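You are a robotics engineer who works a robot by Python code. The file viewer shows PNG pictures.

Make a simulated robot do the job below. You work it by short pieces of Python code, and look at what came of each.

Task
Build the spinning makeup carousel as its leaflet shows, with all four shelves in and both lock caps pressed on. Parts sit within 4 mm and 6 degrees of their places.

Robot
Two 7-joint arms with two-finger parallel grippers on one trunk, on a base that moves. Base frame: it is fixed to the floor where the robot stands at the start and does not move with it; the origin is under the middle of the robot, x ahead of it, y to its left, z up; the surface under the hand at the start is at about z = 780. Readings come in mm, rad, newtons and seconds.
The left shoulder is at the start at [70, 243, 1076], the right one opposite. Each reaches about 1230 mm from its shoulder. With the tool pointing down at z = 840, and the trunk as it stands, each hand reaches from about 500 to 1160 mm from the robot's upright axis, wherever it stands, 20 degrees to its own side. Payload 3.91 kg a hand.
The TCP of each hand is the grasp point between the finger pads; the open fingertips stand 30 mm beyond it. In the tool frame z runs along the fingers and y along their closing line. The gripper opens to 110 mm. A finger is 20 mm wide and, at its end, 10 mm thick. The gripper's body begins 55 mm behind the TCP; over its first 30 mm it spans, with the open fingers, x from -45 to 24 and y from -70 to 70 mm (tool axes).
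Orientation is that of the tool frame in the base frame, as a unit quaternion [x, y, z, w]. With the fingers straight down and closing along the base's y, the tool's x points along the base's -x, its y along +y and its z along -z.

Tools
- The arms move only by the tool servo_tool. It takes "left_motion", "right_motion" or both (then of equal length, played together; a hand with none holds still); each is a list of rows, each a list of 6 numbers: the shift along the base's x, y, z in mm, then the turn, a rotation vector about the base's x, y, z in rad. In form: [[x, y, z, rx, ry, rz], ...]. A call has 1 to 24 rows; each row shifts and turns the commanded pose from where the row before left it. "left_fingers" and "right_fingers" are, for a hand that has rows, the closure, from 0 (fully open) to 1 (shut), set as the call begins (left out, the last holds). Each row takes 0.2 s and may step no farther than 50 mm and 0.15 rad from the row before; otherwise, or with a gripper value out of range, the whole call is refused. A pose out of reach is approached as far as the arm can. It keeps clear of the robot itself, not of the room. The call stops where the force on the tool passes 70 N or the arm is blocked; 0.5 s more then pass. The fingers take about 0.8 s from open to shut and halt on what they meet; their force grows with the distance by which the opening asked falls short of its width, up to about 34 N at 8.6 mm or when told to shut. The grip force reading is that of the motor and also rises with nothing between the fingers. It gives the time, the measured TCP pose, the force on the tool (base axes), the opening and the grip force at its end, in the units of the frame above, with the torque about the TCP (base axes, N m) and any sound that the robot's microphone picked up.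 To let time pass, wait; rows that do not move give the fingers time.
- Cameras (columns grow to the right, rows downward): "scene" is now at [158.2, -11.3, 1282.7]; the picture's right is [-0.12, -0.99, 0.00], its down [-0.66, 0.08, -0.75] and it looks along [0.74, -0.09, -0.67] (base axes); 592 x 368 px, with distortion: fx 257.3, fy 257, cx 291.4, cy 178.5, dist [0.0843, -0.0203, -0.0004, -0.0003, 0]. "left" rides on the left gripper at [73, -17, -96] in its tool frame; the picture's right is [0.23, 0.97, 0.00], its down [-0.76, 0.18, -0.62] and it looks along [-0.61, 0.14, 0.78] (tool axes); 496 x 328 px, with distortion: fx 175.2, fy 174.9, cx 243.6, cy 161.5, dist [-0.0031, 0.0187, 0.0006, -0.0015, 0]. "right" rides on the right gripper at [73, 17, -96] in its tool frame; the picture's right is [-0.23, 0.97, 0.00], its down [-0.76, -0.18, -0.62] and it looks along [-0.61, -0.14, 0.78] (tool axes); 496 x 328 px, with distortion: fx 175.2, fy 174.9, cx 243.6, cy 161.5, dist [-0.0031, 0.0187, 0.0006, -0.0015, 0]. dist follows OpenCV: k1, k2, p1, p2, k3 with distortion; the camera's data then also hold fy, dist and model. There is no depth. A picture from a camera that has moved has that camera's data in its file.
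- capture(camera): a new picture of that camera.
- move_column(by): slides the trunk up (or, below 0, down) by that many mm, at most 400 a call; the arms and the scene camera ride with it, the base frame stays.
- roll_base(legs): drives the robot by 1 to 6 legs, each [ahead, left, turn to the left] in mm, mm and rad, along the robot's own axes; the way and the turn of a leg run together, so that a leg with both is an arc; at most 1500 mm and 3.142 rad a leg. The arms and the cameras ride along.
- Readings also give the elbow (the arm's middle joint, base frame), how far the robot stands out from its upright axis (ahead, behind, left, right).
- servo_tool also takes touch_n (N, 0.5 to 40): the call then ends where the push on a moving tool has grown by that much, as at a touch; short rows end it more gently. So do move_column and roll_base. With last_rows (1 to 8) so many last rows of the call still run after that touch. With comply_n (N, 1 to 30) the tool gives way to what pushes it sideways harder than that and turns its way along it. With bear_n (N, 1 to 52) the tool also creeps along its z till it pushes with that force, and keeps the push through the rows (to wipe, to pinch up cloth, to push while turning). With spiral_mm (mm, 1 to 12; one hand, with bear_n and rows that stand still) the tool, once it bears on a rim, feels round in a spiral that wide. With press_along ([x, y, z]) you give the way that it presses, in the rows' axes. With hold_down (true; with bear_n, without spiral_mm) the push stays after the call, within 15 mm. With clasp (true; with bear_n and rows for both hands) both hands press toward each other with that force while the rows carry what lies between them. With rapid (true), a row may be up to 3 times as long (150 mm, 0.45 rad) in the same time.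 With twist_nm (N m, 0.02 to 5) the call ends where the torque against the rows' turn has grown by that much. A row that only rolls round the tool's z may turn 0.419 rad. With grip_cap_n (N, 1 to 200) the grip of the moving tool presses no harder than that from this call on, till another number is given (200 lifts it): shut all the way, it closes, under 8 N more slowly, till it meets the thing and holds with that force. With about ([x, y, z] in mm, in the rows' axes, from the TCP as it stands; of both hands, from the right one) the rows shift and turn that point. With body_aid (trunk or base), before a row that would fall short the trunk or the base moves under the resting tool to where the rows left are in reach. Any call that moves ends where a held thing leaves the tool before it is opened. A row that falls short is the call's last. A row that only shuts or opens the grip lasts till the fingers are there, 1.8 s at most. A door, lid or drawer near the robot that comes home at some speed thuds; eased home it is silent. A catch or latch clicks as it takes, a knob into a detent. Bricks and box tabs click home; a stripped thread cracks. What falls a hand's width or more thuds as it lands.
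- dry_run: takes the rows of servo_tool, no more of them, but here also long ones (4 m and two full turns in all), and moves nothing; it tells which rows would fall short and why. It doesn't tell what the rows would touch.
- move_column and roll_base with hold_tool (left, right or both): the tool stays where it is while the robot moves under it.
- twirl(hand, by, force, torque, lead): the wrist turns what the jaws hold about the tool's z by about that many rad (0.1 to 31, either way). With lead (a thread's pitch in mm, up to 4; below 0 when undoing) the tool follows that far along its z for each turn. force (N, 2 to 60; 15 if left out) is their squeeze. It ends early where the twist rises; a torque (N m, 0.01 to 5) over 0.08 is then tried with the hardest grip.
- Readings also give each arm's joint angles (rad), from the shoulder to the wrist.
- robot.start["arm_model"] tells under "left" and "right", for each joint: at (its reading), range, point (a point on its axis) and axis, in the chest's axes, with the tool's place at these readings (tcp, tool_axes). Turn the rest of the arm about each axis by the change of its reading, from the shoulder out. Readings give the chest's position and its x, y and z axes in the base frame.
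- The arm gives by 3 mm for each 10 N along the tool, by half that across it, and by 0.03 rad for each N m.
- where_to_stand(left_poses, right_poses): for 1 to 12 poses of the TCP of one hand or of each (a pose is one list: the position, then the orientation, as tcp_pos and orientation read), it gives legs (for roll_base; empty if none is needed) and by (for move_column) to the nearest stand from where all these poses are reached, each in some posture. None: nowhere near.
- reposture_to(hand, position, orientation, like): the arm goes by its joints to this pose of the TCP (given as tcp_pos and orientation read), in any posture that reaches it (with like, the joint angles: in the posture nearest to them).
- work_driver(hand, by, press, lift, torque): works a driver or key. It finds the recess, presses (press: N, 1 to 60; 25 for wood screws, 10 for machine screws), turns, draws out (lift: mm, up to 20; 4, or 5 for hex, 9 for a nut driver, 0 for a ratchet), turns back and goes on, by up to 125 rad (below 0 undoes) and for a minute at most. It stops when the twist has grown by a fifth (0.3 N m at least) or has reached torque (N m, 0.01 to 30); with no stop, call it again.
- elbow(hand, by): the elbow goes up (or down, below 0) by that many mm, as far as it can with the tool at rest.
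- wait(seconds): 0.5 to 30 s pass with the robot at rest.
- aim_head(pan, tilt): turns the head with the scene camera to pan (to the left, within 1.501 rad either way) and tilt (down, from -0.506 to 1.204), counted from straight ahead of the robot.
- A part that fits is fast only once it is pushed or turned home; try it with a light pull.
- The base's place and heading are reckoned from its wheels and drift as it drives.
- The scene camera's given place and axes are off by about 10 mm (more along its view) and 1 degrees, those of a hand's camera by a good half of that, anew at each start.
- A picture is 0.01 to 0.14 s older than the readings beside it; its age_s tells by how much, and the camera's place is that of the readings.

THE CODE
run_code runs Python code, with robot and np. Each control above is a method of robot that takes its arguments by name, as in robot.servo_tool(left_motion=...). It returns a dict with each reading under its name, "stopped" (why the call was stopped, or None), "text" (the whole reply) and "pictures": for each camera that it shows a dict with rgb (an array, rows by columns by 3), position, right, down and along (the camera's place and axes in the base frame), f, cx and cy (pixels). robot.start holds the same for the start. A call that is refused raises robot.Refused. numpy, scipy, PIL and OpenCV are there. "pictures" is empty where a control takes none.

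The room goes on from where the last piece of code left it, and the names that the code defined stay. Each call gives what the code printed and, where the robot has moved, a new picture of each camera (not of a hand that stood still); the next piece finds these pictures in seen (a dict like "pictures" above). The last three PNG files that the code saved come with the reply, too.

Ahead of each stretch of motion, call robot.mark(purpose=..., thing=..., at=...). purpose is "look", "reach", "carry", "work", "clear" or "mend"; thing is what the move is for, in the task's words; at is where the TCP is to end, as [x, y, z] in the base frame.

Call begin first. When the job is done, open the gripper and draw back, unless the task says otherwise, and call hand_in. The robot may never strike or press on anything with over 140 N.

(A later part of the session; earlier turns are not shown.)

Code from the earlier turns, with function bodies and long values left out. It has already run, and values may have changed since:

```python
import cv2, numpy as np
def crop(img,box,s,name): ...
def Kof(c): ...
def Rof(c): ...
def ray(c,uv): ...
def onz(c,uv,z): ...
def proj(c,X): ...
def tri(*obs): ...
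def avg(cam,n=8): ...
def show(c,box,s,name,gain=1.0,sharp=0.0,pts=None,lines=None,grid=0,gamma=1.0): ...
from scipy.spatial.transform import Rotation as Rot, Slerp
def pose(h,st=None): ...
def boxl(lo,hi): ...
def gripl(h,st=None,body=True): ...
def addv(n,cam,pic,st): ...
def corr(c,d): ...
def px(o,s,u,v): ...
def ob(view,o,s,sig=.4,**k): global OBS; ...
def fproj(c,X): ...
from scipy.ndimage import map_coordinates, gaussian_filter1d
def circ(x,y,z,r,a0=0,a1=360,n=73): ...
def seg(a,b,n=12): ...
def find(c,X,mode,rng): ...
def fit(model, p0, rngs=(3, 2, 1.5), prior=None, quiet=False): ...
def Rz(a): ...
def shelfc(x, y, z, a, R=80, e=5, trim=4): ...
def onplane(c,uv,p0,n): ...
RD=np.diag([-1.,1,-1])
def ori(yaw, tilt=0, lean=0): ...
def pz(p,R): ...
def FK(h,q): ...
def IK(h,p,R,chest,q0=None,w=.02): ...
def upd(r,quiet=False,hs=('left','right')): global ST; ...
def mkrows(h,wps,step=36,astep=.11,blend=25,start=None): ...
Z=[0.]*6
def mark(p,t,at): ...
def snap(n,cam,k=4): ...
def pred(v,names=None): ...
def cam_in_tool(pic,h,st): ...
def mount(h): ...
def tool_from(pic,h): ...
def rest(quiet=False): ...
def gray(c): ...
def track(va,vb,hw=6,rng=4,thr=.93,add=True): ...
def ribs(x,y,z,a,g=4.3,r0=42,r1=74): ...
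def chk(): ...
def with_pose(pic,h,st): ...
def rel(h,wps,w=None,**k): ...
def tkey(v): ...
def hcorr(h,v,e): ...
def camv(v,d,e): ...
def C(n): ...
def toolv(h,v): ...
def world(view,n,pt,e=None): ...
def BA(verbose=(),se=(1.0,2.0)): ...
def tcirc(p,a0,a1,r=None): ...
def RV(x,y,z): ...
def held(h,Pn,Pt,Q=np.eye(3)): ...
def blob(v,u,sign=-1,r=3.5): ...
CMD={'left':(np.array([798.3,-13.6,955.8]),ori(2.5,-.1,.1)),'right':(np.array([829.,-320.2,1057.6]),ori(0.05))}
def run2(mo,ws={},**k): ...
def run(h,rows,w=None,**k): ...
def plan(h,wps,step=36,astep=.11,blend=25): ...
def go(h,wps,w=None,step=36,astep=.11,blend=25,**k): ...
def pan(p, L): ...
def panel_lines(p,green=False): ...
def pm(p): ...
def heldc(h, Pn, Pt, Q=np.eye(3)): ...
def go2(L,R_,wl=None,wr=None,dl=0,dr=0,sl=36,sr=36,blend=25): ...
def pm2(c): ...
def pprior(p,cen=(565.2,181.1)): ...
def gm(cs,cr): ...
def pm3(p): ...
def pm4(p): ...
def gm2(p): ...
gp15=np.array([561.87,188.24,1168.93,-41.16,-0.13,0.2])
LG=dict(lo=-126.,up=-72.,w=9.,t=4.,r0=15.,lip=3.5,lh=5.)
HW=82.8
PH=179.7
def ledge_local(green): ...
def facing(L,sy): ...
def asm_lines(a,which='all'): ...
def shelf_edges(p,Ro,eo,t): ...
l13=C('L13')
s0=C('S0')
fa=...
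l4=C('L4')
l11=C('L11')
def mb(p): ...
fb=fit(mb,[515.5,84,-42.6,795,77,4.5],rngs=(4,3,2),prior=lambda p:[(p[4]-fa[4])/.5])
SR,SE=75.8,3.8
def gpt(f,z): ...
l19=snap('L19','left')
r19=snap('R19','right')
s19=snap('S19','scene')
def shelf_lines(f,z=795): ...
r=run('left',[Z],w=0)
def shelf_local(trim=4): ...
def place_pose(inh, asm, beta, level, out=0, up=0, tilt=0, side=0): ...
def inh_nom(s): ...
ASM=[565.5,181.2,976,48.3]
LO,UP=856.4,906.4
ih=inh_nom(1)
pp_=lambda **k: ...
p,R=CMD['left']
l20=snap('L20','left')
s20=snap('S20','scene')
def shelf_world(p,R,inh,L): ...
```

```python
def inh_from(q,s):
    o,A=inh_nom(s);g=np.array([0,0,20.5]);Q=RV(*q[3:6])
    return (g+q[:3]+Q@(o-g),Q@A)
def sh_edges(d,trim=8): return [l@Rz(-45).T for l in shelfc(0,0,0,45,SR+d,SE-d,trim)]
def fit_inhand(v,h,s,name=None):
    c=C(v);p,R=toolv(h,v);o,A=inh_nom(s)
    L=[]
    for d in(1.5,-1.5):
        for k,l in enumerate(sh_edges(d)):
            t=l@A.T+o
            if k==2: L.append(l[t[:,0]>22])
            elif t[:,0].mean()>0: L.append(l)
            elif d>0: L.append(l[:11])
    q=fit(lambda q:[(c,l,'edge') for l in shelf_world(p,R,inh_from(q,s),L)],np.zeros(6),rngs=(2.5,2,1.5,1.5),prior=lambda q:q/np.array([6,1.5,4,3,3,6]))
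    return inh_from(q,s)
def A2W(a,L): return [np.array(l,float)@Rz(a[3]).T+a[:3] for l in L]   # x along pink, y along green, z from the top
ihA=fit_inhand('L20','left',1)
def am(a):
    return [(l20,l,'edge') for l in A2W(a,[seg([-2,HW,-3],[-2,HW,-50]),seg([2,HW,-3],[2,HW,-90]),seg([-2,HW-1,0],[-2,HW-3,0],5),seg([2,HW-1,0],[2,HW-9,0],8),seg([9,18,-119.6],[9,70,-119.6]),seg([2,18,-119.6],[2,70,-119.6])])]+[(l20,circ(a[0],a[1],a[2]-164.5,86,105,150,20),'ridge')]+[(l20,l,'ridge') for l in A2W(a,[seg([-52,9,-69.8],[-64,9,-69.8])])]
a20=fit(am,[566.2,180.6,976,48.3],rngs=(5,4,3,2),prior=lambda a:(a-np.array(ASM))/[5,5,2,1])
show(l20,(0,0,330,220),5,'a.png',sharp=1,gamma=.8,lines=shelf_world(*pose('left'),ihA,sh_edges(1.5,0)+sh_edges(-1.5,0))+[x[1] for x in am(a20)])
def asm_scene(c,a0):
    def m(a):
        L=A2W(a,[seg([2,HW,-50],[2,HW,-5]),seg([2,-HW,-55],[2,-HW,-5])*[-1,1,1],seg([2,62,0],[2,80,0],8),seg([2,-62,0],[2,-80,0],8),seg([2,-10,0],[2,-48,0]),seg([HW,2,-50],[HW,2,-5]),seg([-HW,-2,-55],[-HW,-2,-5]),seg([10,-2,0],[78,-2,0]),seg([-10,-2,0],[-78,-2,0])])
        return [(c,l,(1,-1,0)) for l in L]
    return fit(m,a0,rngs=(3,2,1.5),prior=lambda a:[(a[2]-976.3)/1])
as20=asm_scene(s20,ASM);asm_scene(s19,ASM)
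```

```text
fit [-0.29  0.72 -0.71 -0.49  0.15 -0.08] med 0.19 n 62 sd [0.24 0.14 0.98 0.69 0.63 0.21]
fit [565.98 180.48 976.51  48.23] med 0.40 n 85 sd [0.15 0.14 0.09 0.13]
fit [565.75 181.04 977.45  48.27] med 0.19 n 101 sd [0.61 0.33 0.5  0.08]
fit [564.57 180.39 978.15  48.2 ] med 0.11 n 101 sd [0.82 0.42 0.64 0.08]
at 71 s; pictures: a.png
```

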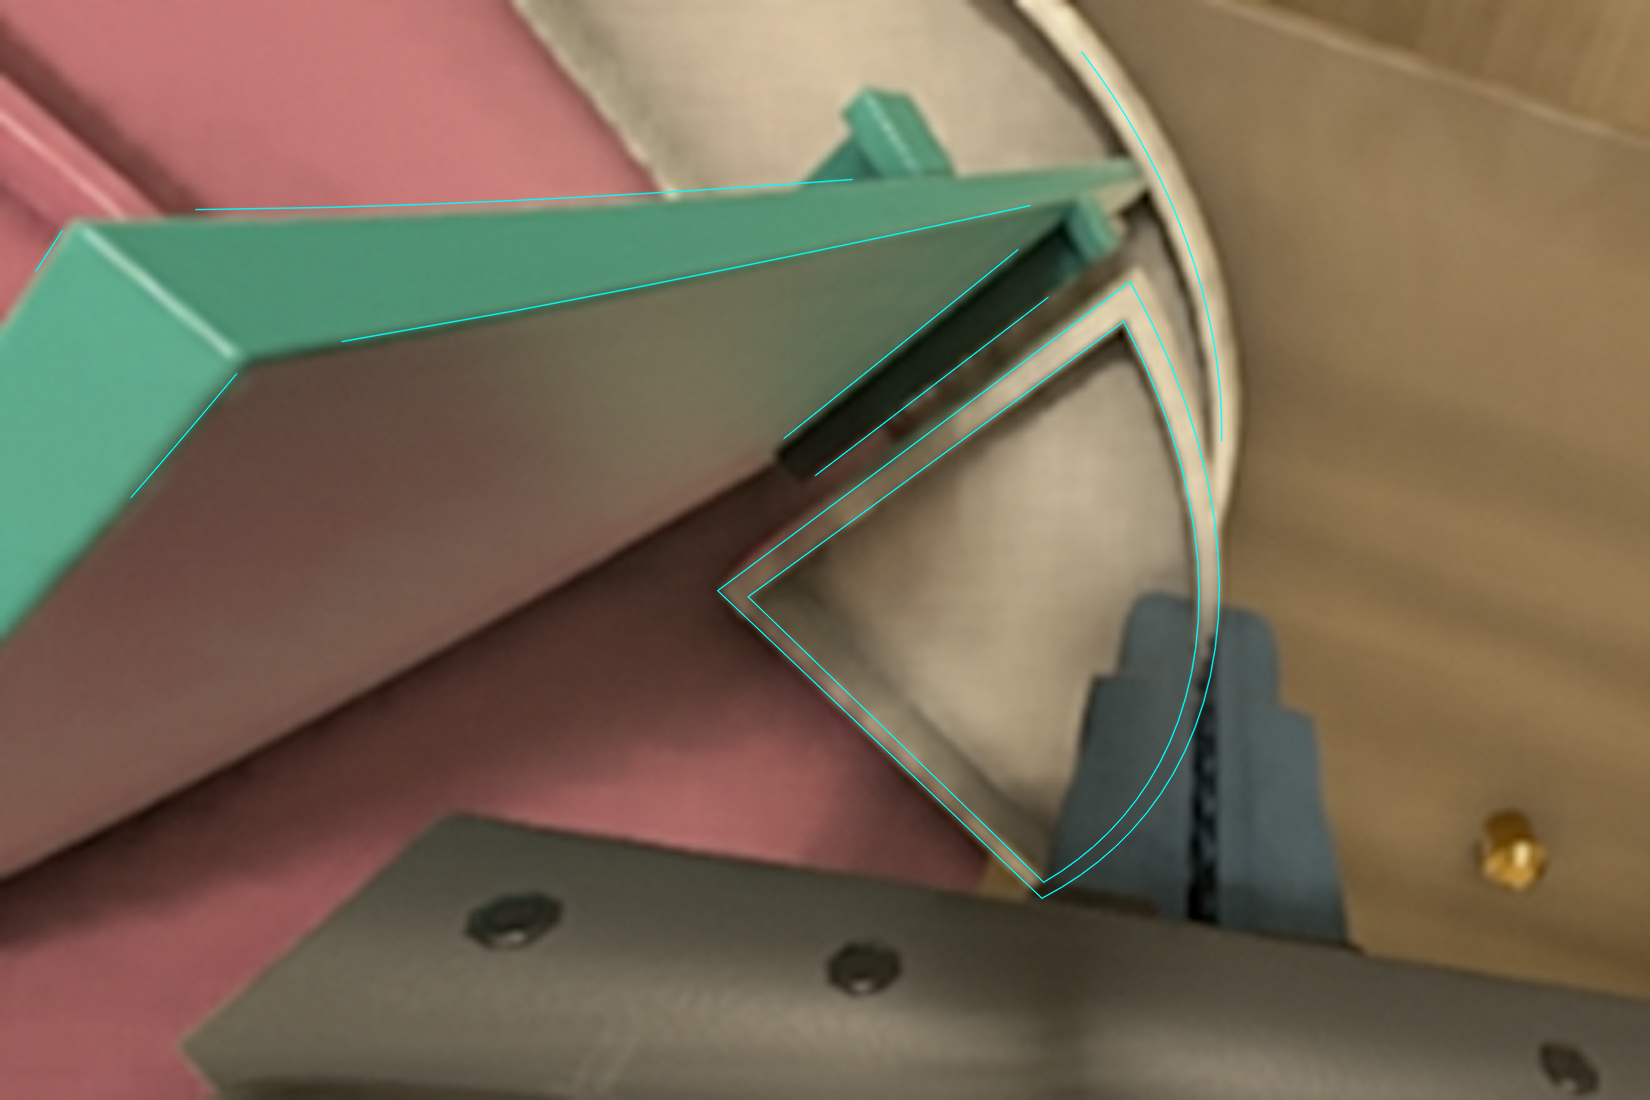

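```python
def tocmd(h,t):
    p,R=pose(h);pc,Rc=CMD[h];return (pc+t[0]-p,t[1]@R.T@Rc)
print('cmd-act',CMD['left'][0]-pose('left')[0])
aa=[566.1,180.3,976.5,48.23]
pp_=lambda **k:place_pose(ihA,aa,aa[3]+45,aa[2]-119.7,**k)
r=go('left',[tocmd('left',pp_(out=-.6,up=10,tilt=5.7)),tocmd('left',pp_(out=-.6,up=7.5,tilt=5.7))],step=5,blend=2,touch_n=3)
rest(); print('target',pp_(out=-.6,up=7.5,tilt=5.7)[0])
l21=snap('L21','left');s21=snap('S21','scene')
show(l21,(100,0,300,200),6,'a.png',sharp=1,gamma=.7)
show(s21,(30,120,170,240),8,'b.png',sharp=1,gamma=.7)
```

```text
cmd-act [-0.98  1.56 -0.54]
left [559.7 259.8 896.7] ypr [ 3.45 -5.96  0.06] w 1.8 g 33.7 F [0.1, 1.0, -0.3] M [0.01, -0.01, 0.01]
  t 72.3 stopped: None {"left joints allow a turn about the tool's z of": [4.189, -1.745]}
rest left [560.7  259.43 897.41] ypr [ 3.26 -5.93  0.11] moved [ 1.   -0.37  0.71]
rest right [569.25  33.25 886.21] ypr [47.08  0.01  0.15] moved [0.35 2.05 0.91]
target [561.29 259.57 897.04]
at 72 s; pictures: scene, left, a.png, b.png
```

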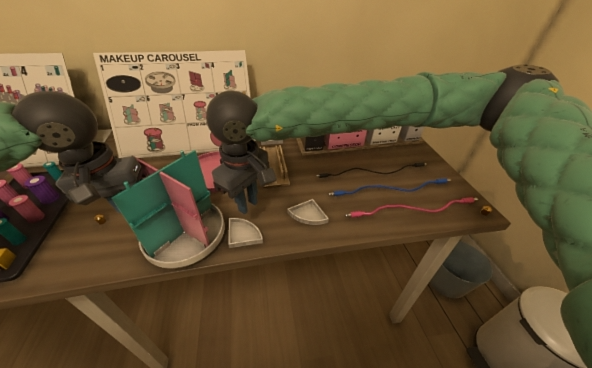

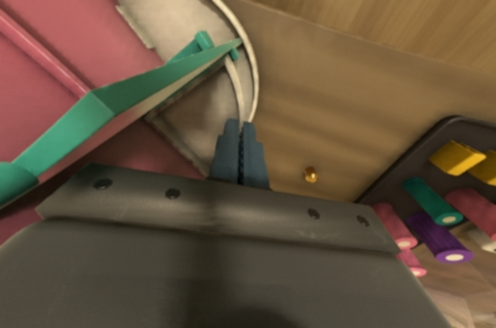

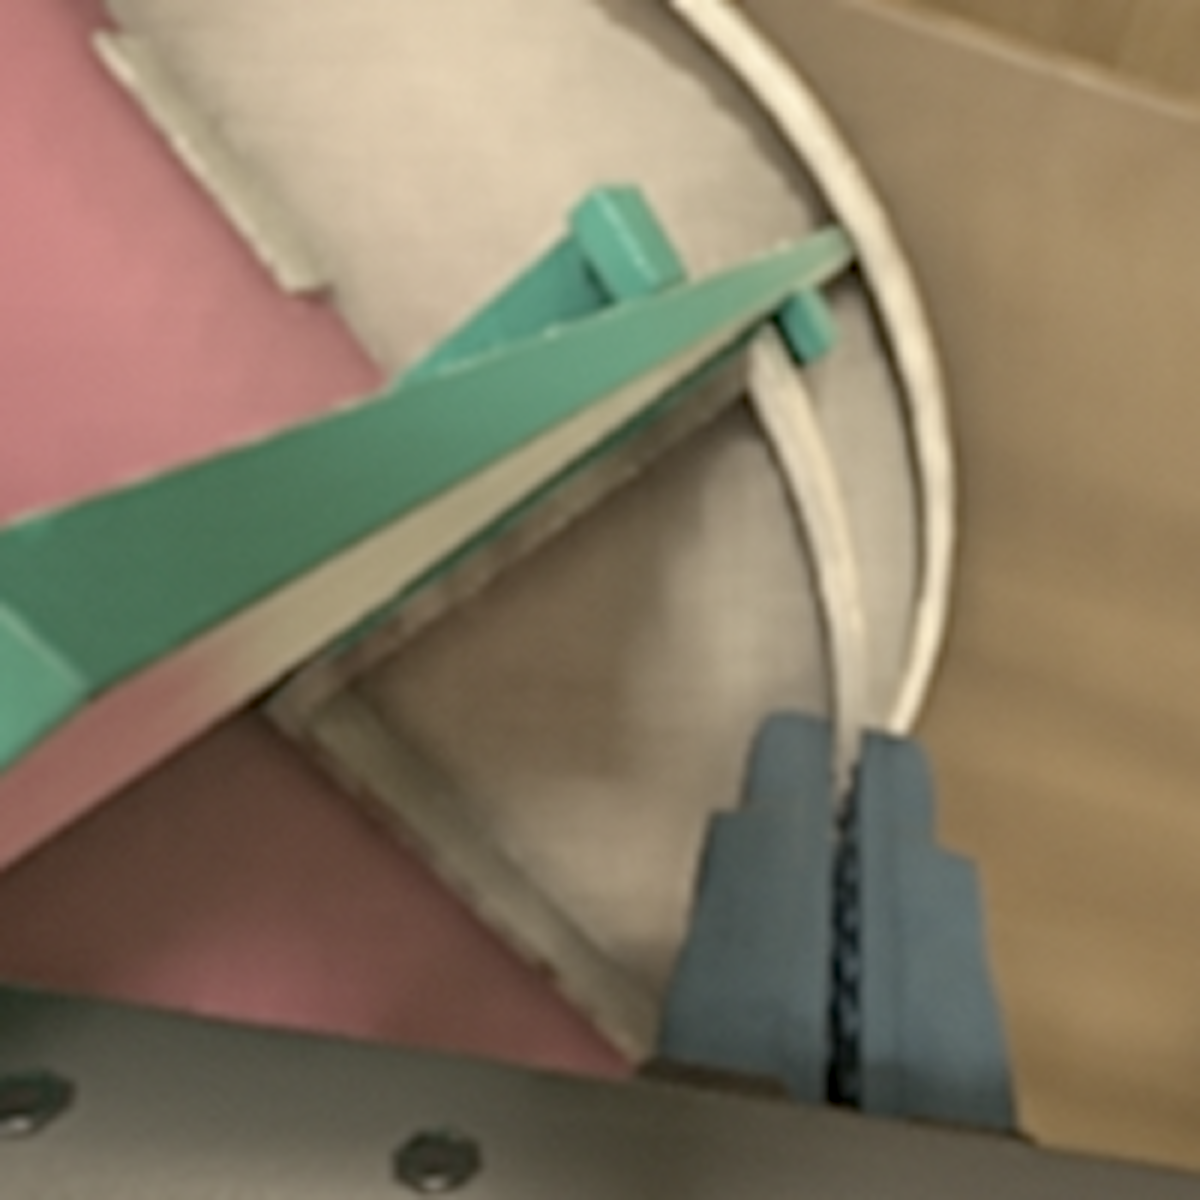

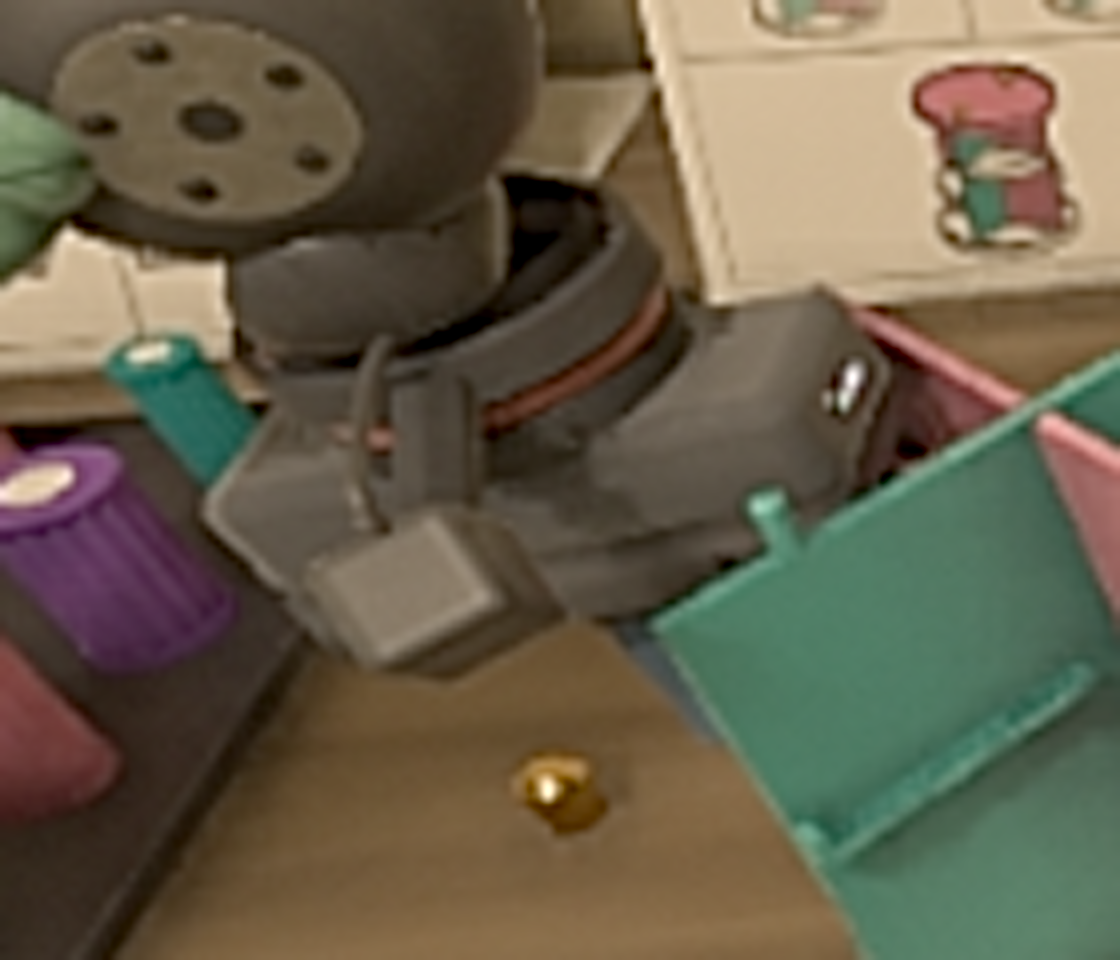

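```python
r=run('left',[[.3,0,-1.5,0,0,0]]+[[0,0,-1.5,0,0,0]]*6,touch_n=3)
rest();print('seat z',pp_(out=-.6,up=0,tilt=5.9)[0])
l22=snap('L22','left');s22=snap('S22','scene')
fit_inhand('L22','left',1);asm_scene(s22,ASM)
show(l22,(100,0,300,200),5,'a.png',sharp=1,gamma=.7)
```

```text
left [560.3 260.  892.9] ypr [ 3.45 -5.96  0.06] w 1.8 g 34.3 F [-0.6, 0.3, -0.2] M [-0.03, 0.05, -0.03]
  t 73.9 stopped: stopped in row 5 (left hand): the force on the tool changed by as much as was asked; the commanded pose now lies on the row's line, as far along as the tool got {"left joints allow a turn about the tool's z of": [4.189, -1.745], 'stopped in row 5 (left hand)': "the force on the tool changed by as much as was asked; the commanded pose now lies on the row's line, as far along as the tool got"}
rest left [561.16 259.29 891.4 ] ypr [ 3.38 -5.93  0.12] moved [0. 0. 0.]
rest right [569.24  33.14 886.2 ] ypr [47.07  0.02  0.15] moved [0. 0. 0.]
seat z [561.28 259.68 889.46]
fit [ 0.88 -0.03 -0.31  0.04 -0.18  0.3 ] med 0.24 n 62 sd [0.21 0.15 0.81 0.61 0.63 0.15]
fit [567.9  180.86 976.57  47.98] med 0.20 n 100 sd [0.61 0.3  0.47 0.11]
at 74 s; pictures: scene, left, a.png
```

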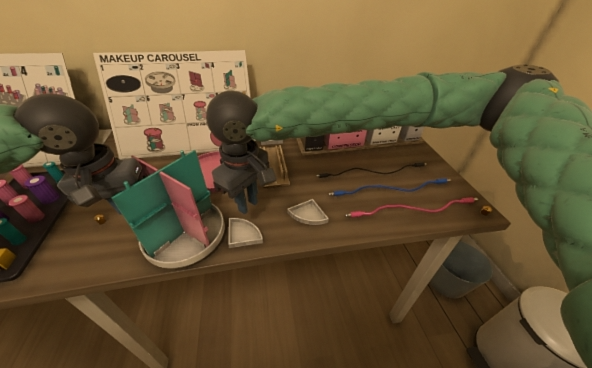

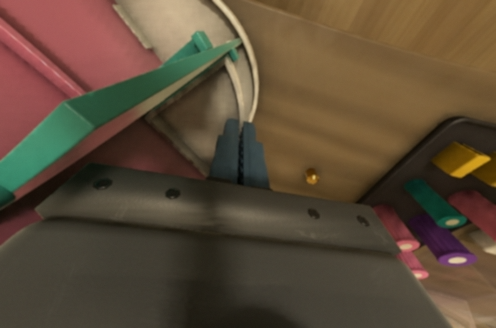

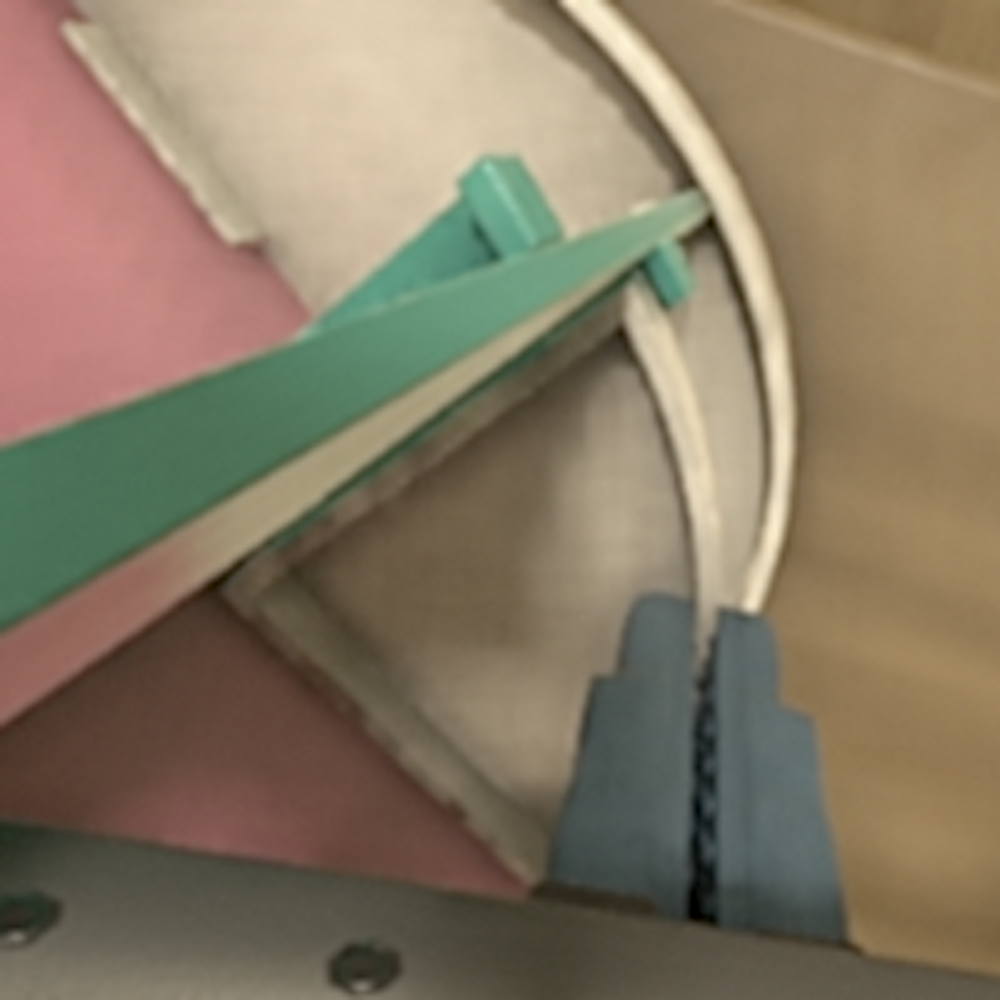

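```python
def shift(va,vb,X,hw=5,rng=4):
    a,b=C(va),C(vb);u=fproj(a,X)[0];v=fproj(b,X)[0]
    g=np.arange(-hw,hw+.01,.2);G=np.arange(-hw-rng,hw+rng+.01,.2)
    sm=lambda c,u,g:np.stack([map_coordinates(c['f32'][...,k],np.meshgrid(u[1]+g,u[0]+g,indexing='ij'),order=3,mode='nearest') for k in range(3)],-1).astype(np.float32)
    m=cv2.matchTemplate(sm(b,v,G),sm(a,u,g),cv2.TM_CCOEFF_NORMED);j,i=np.unravel_index(m.argmax(),m.shape)
    return np.round([i*.2-rng,j*.2-rng,m.max()],2).tolist()
def moved(va,vb,a=None):
    for n,X in dict(pegR=[0,-55,12],gR=[0,-82,0],pN=[-82,0,0],gL=[0,82,0],pfoot=[-80,0,-165],gfoot=[0,80,-165]).items(): print(n,shift(va,vb,A2W(np.array(a or ASM),[[X]])[0][0]),end='; ')
    print()
moved('S19','S20');moved('S19','S21');moved('S19','S22')
```

```text
pegR [-0.2, -0.8, 0.95]; gR [0.0, -0.6, 0.96]; pN [-0.4, -0.2, 1.0]; gL [0.0, 0.4, 0.76]; pfoot [0.0, -0.2, 0.97]; gfoot [-0.4, 0.0, 0.99]; 
pegR [0.2, -0.8, 0.94]; gR [0.4, -0.8, 0.97]; pN [0.0, -0.4, 0.99]; gL [1.0, -0.2, 0.75]; pfoot [-0.2, 0.0, 0.97]; gfoot [-0.2, 0.2, 0.97]; 
pegR [0.2, -1.0, 0.95]; gR [0.4, -0.8, 0.97]; pN [0.2, -0.4, 1.0]; gL [1.0, -0.6, 0.86]; pfoot [0.0, -0.2, 0.98]; gfoot [-0.2, 0.0, 0.96];
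at 74 s; pictures: none, as the robot has not moved
```

```python
mark('clear','first low shelf',[560,300,930])
r=run('left',[[0,0,-.5,0,0,0],Z,Z],w=16)
rest()
l23=snap('L23','left');s23=snap('S23','scene')
def seat_lines(a,beta,level,d=(1.5,-1.5)):
    o=np.array([a[0],a[1],level+15])+Rz(beta)@[1.2,0,0];return [l@Rz(beta).T+o for k in d for l in sh_edges(k,0)]
show(l23,(100,0,300,200),6,'a.png',sharp=1,gamma=.7,lines=seat_lines(aa,aa[3]+45,aa[2]-119.7))
show(l23,(100,0,300,200),5,'b.png',sharp=1,gamma=.7)
```

```text
left [561.4 259.8 892.8] ypr [ 3.45 -5.96  0.06] w 15.9 g 0.1 F [0.2, 0.2, 0.7] M [-0.01, -0.03, -0.02]
  t 74.8 stopped: None {'left_mean force': [0.44, 0.21, 0.05], 'right_mean force': [0.13, 0.21, -0.46], "left joints allow a turn about the tool's z of": [4.189, -1.745]}
rest left [561.37 259.51 891.81] ypr [ 3.37 -6.02  0.17] moved [-0.03 -0.29 -0.99]
rest right [569.15  33.15 886.21] ypr [47.07  0.02  0.15] moved [0.25 2.05 0.91]
at 75 s; pictures: scene, left, a.png, b.png
```

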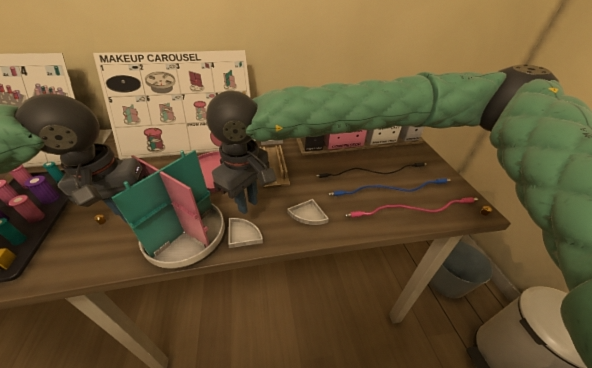

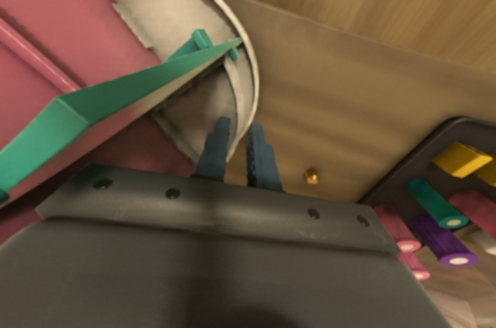

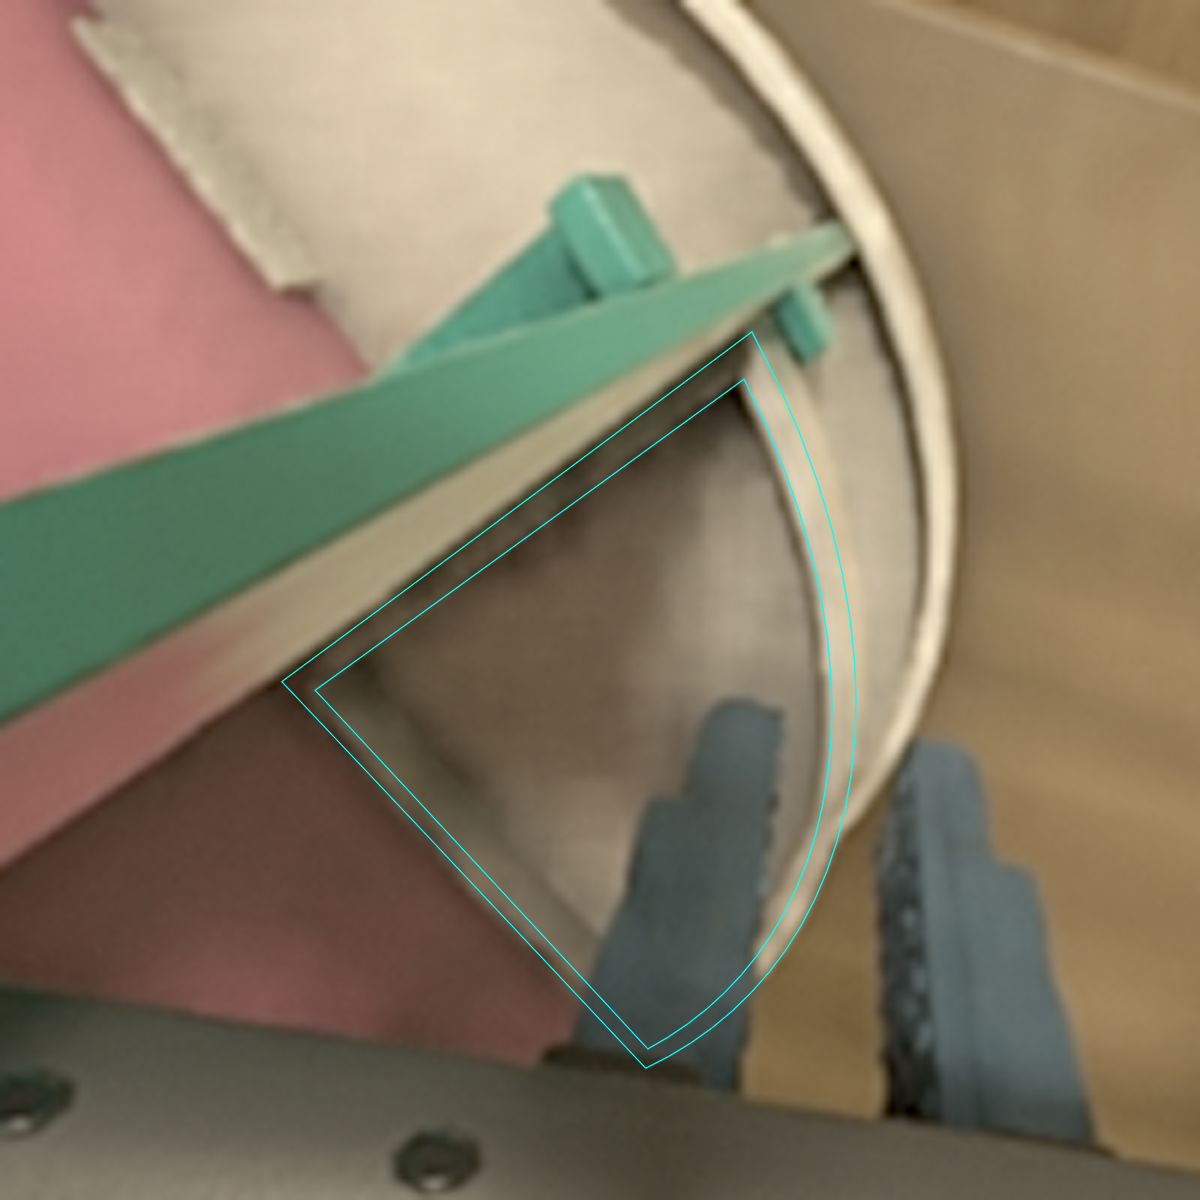

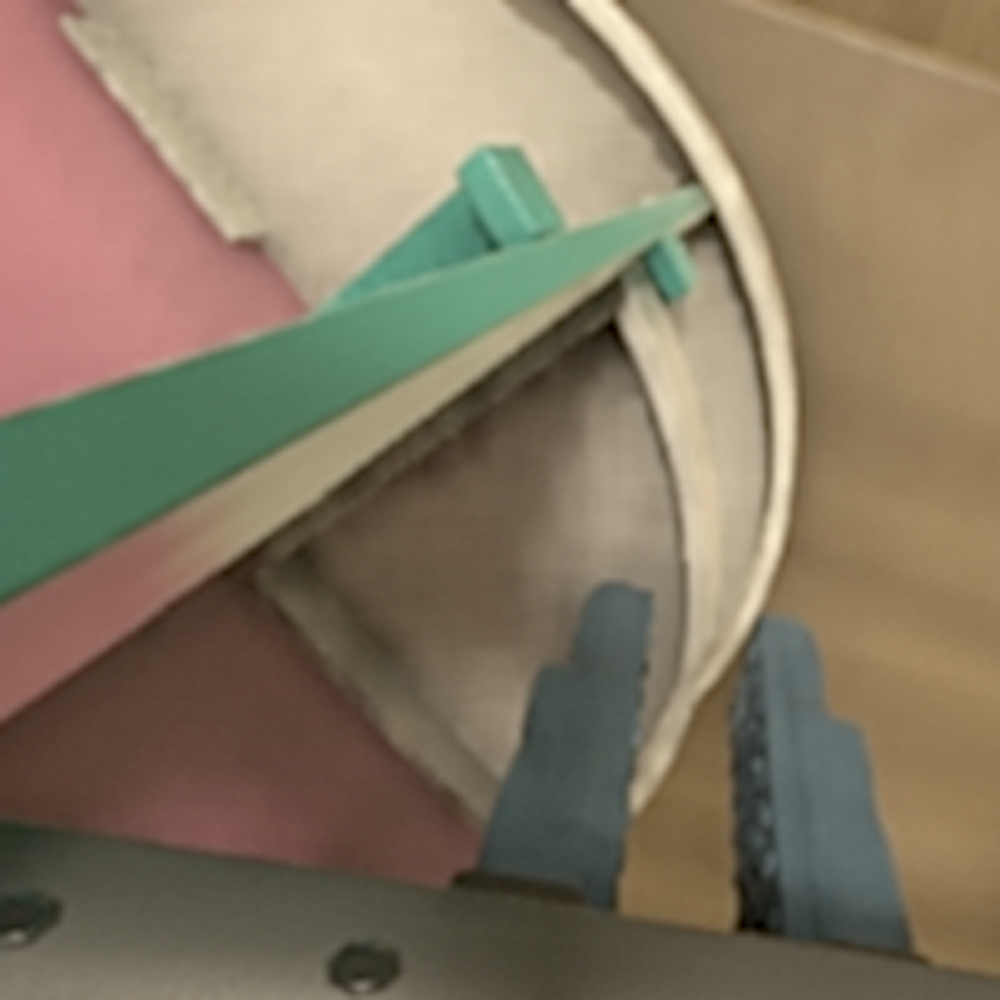

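```python
def fit_table_shelf(c,f0,sel=None,z=795):
    def m(p):
        L=shelfc(p[0],p[1],z,p[2],SR,SE,8)
        return [(c,l,'ridge') for l in (L if sel is None else sel(L))]
    return fit(m,f0[:3],rngs=(4,3,2))
r23=snap('R23','right')
fB=fit_table_shelf(r23,fb)
mark('reach','second low shelf',gpt(fB,815))
p,R=CMD['left']
tb=tocmd('right',(gpt(fB,826),ori(fB[2]+90)))
go2([p-R[:,2]*32,([570,320,945],ori(3,-2)),([610,380,950],ori(2.3))],[tb],sl=24,sr=18,blend=12,dr=2)
r=run('right',[[0,0,-4,0,0,0],[0,0,-4,0,0,0],[0,0,-2.5,0,0,0]],touch_n=3)
rest()
r24=snap('R24','right')
f=fit(lambda p:[(r24,l,'ridge') for l in (lambda L:[L[0],L[1][:10],L[2][:9]])(shelfc(p[0],p[1],p[3],p[2],SR,SE,8))],np.r_[fB,795]);print(gpt(f,f[3])-pose('right')[0])
show(r24,(180,0,420,200),5,'a.png',sharp=.5,lines=shelf_lines(f,f[3]))
```

```text
fit [516.76  84.52 -42.6 ] med 0.11 n 55 sd [0.14 0.14 0.2 ]
left [610.6 381.3 951.3] ypr [ 2.52 -0.35 -0.22] w 15.9 g 0.0 F [1.0, -0.2, 0.8] M [0.02, 0.02, -0.02]
right [571.1  31.2 826.2] ypr [47.03  0.05  0.11] w 21.6 g 0.1 F [0.5, 0.7, -0.2] M [0.02, -0.03, 0.0]
  t 77.2 stopped: None {"left joints allow a turn about the tool's z of": [3.84, -1.92], "right joints allow a turn about the tool's z of": [5.411, -0.524]}
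right [573.1  31.4 813.7] ypr [47.03 -0.06  0.15] w 21.6 g 0.0 F [0.2, 0.1, -0.3] M [0.0, -0.01, -0.05]
  t 78.1 stopped: None {"right joints allow a turn about the tool's z of": [5.411, -0.524]}
rest left [611.09 381.07 950.65] ypr [ 2.29 -0.38 -0.12] moved [ 0.39 -0.03 -0.55]
rest right [573.65  33.18 815.  ] ypr [47.06 -0.08  0.18] moved [0.55 1.78 1.3 ]
fit [516.32  82.85 -42.92 796.61] med 0.08 n 31 sd [0.11 0.11 0.14 0.21]
[ -1.81  -1.96 -18.39]
at 78 s; pictures: scene, right, left, a.png
```

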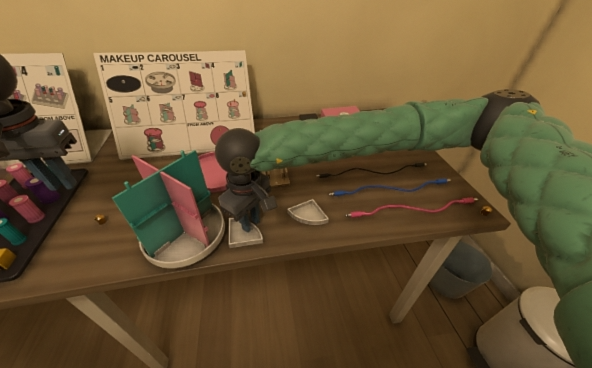

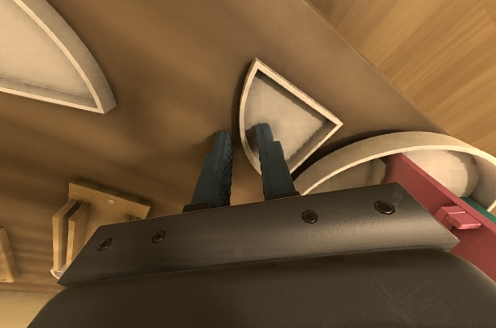

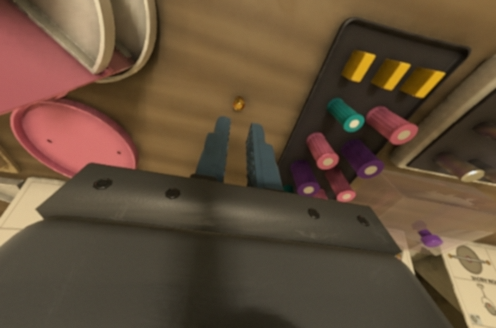

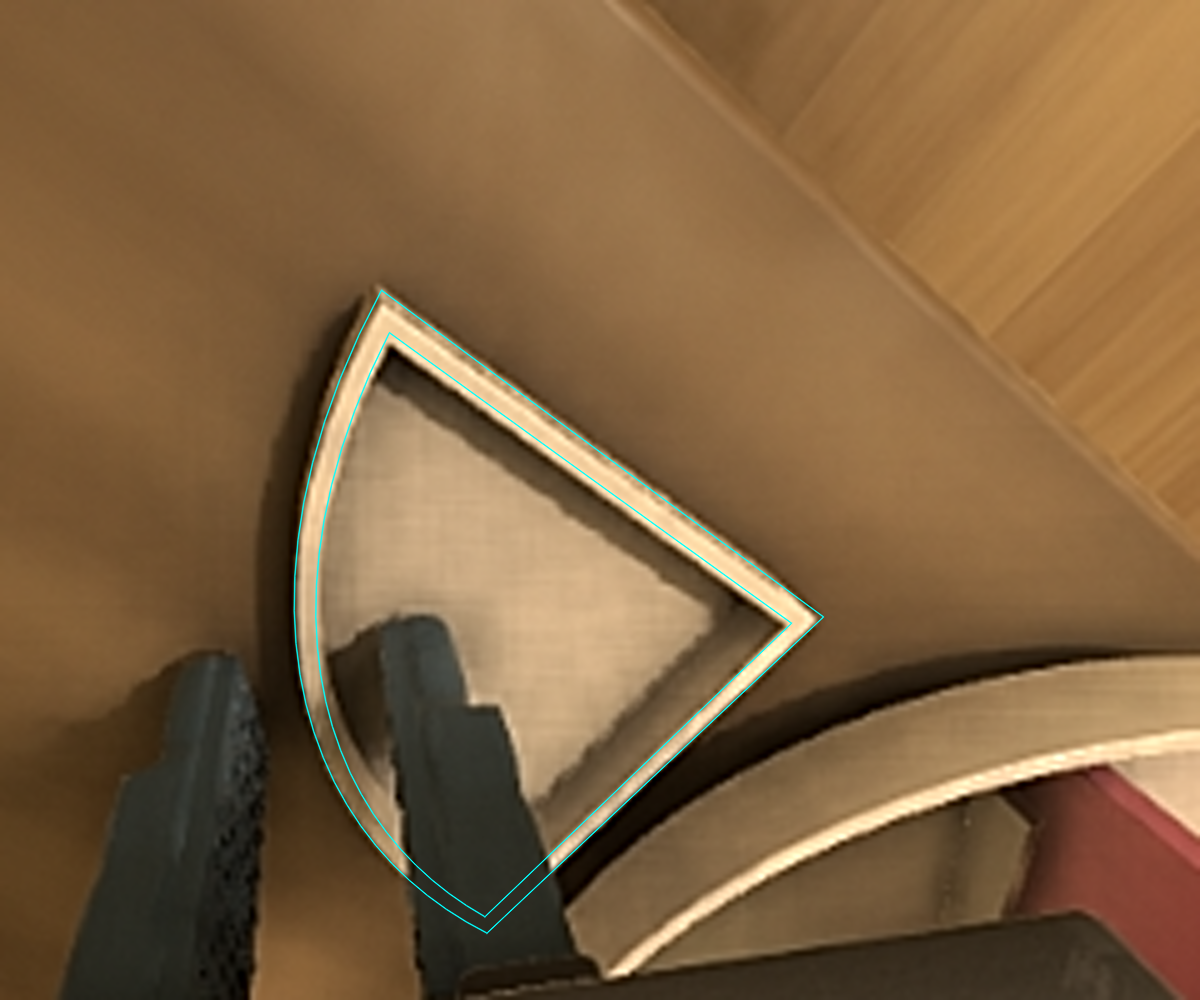

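```python
r=run('right',[[-1.5,-1.5,1,0,0,0],Z],w=0)
ih=inh_nom(-1)
ASM=[566.,180.8,976.5,48.2]
pp_=lambda **k:place_pose(ih,ASM,ASM[3]-135,LO+.5,**k)
print(pp_(tilt=6)[0],Rot.from_matrix(pp_(tilt=6)[1]@RD.T).as_euler('ZXY',degrees=True))
mark('carry','second low shelf onto its ledges',pp_(tilt=6)[0])
p,R=CMD['right']
if r['right_gripper_width']>1.0:
    go('right',[p+[0,0,45],pp_(out=66,up=13,tilt=6),pp_(out=14,up=12,tilt=6)],step=20,astep=.09,blend=16)
rest()
r25=snap('R25','right');s25=snap('S25','scene')
ihB=fit_inhand('R25','right',-1);as25=asm_scene(s25,ASM)
show(r25,(170,0,496,220),5,'a.png',sharp=.5,gamma=.8,lines=shelf_world(*pose('right'),ihB,sh_edges(1.5,0)+sh_edges(-1.5,0))+asm_lines(ASM))
show(r25,(170,0,496,220),5,'b.png',sharp=.5,gamma=.8)
```

```text
right [571.1  29.9 815.7] ypr [47.54 -0.06  0.15] w 1.6 g 33.9 F [-0.2, -0.9, -0.3] M [0.01, 0.0, 0.0]
  t 78.6 stopped: None {"right joints allow a turn about the tool's z of": [5.411, -0.524]}
[570.51 100.12 890.17] [3.2 6.  0. ]
right [568.6  86.2 902.1] ypr [3.2  6.09 0.29] w 1.6 g 34.4 F [-0.8, 0.0, 1.1] M [-0.02, -0.01, 0.02]
  t 82.4 stopped: None {"right joints allow a turn about the tool's z of": [4.538, -1.396]}
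rest left [611.14 380.91 950.42] ypr [ 2.29 -0.36 -0.1 ] moved [ 0.44 -0.09 -0.58]
rest right [570.38  87.62 902.33] ypr [3.21 6.06 0.23] moved [1.78 1.42 0.23]
fit [-0.14 -0.89  0.32 -0.32 -0.31  0.05] med 0.10 n 61 sd [0.19 0.09 0.77 0.59 0.58 0.15]
fit [563.52 178.41 980.49  47.87] med 0.19 n 101 sd [0.67 0.39 0.55 0.09]
at 82 s; pictures: scene, right, a.png, b.png
```

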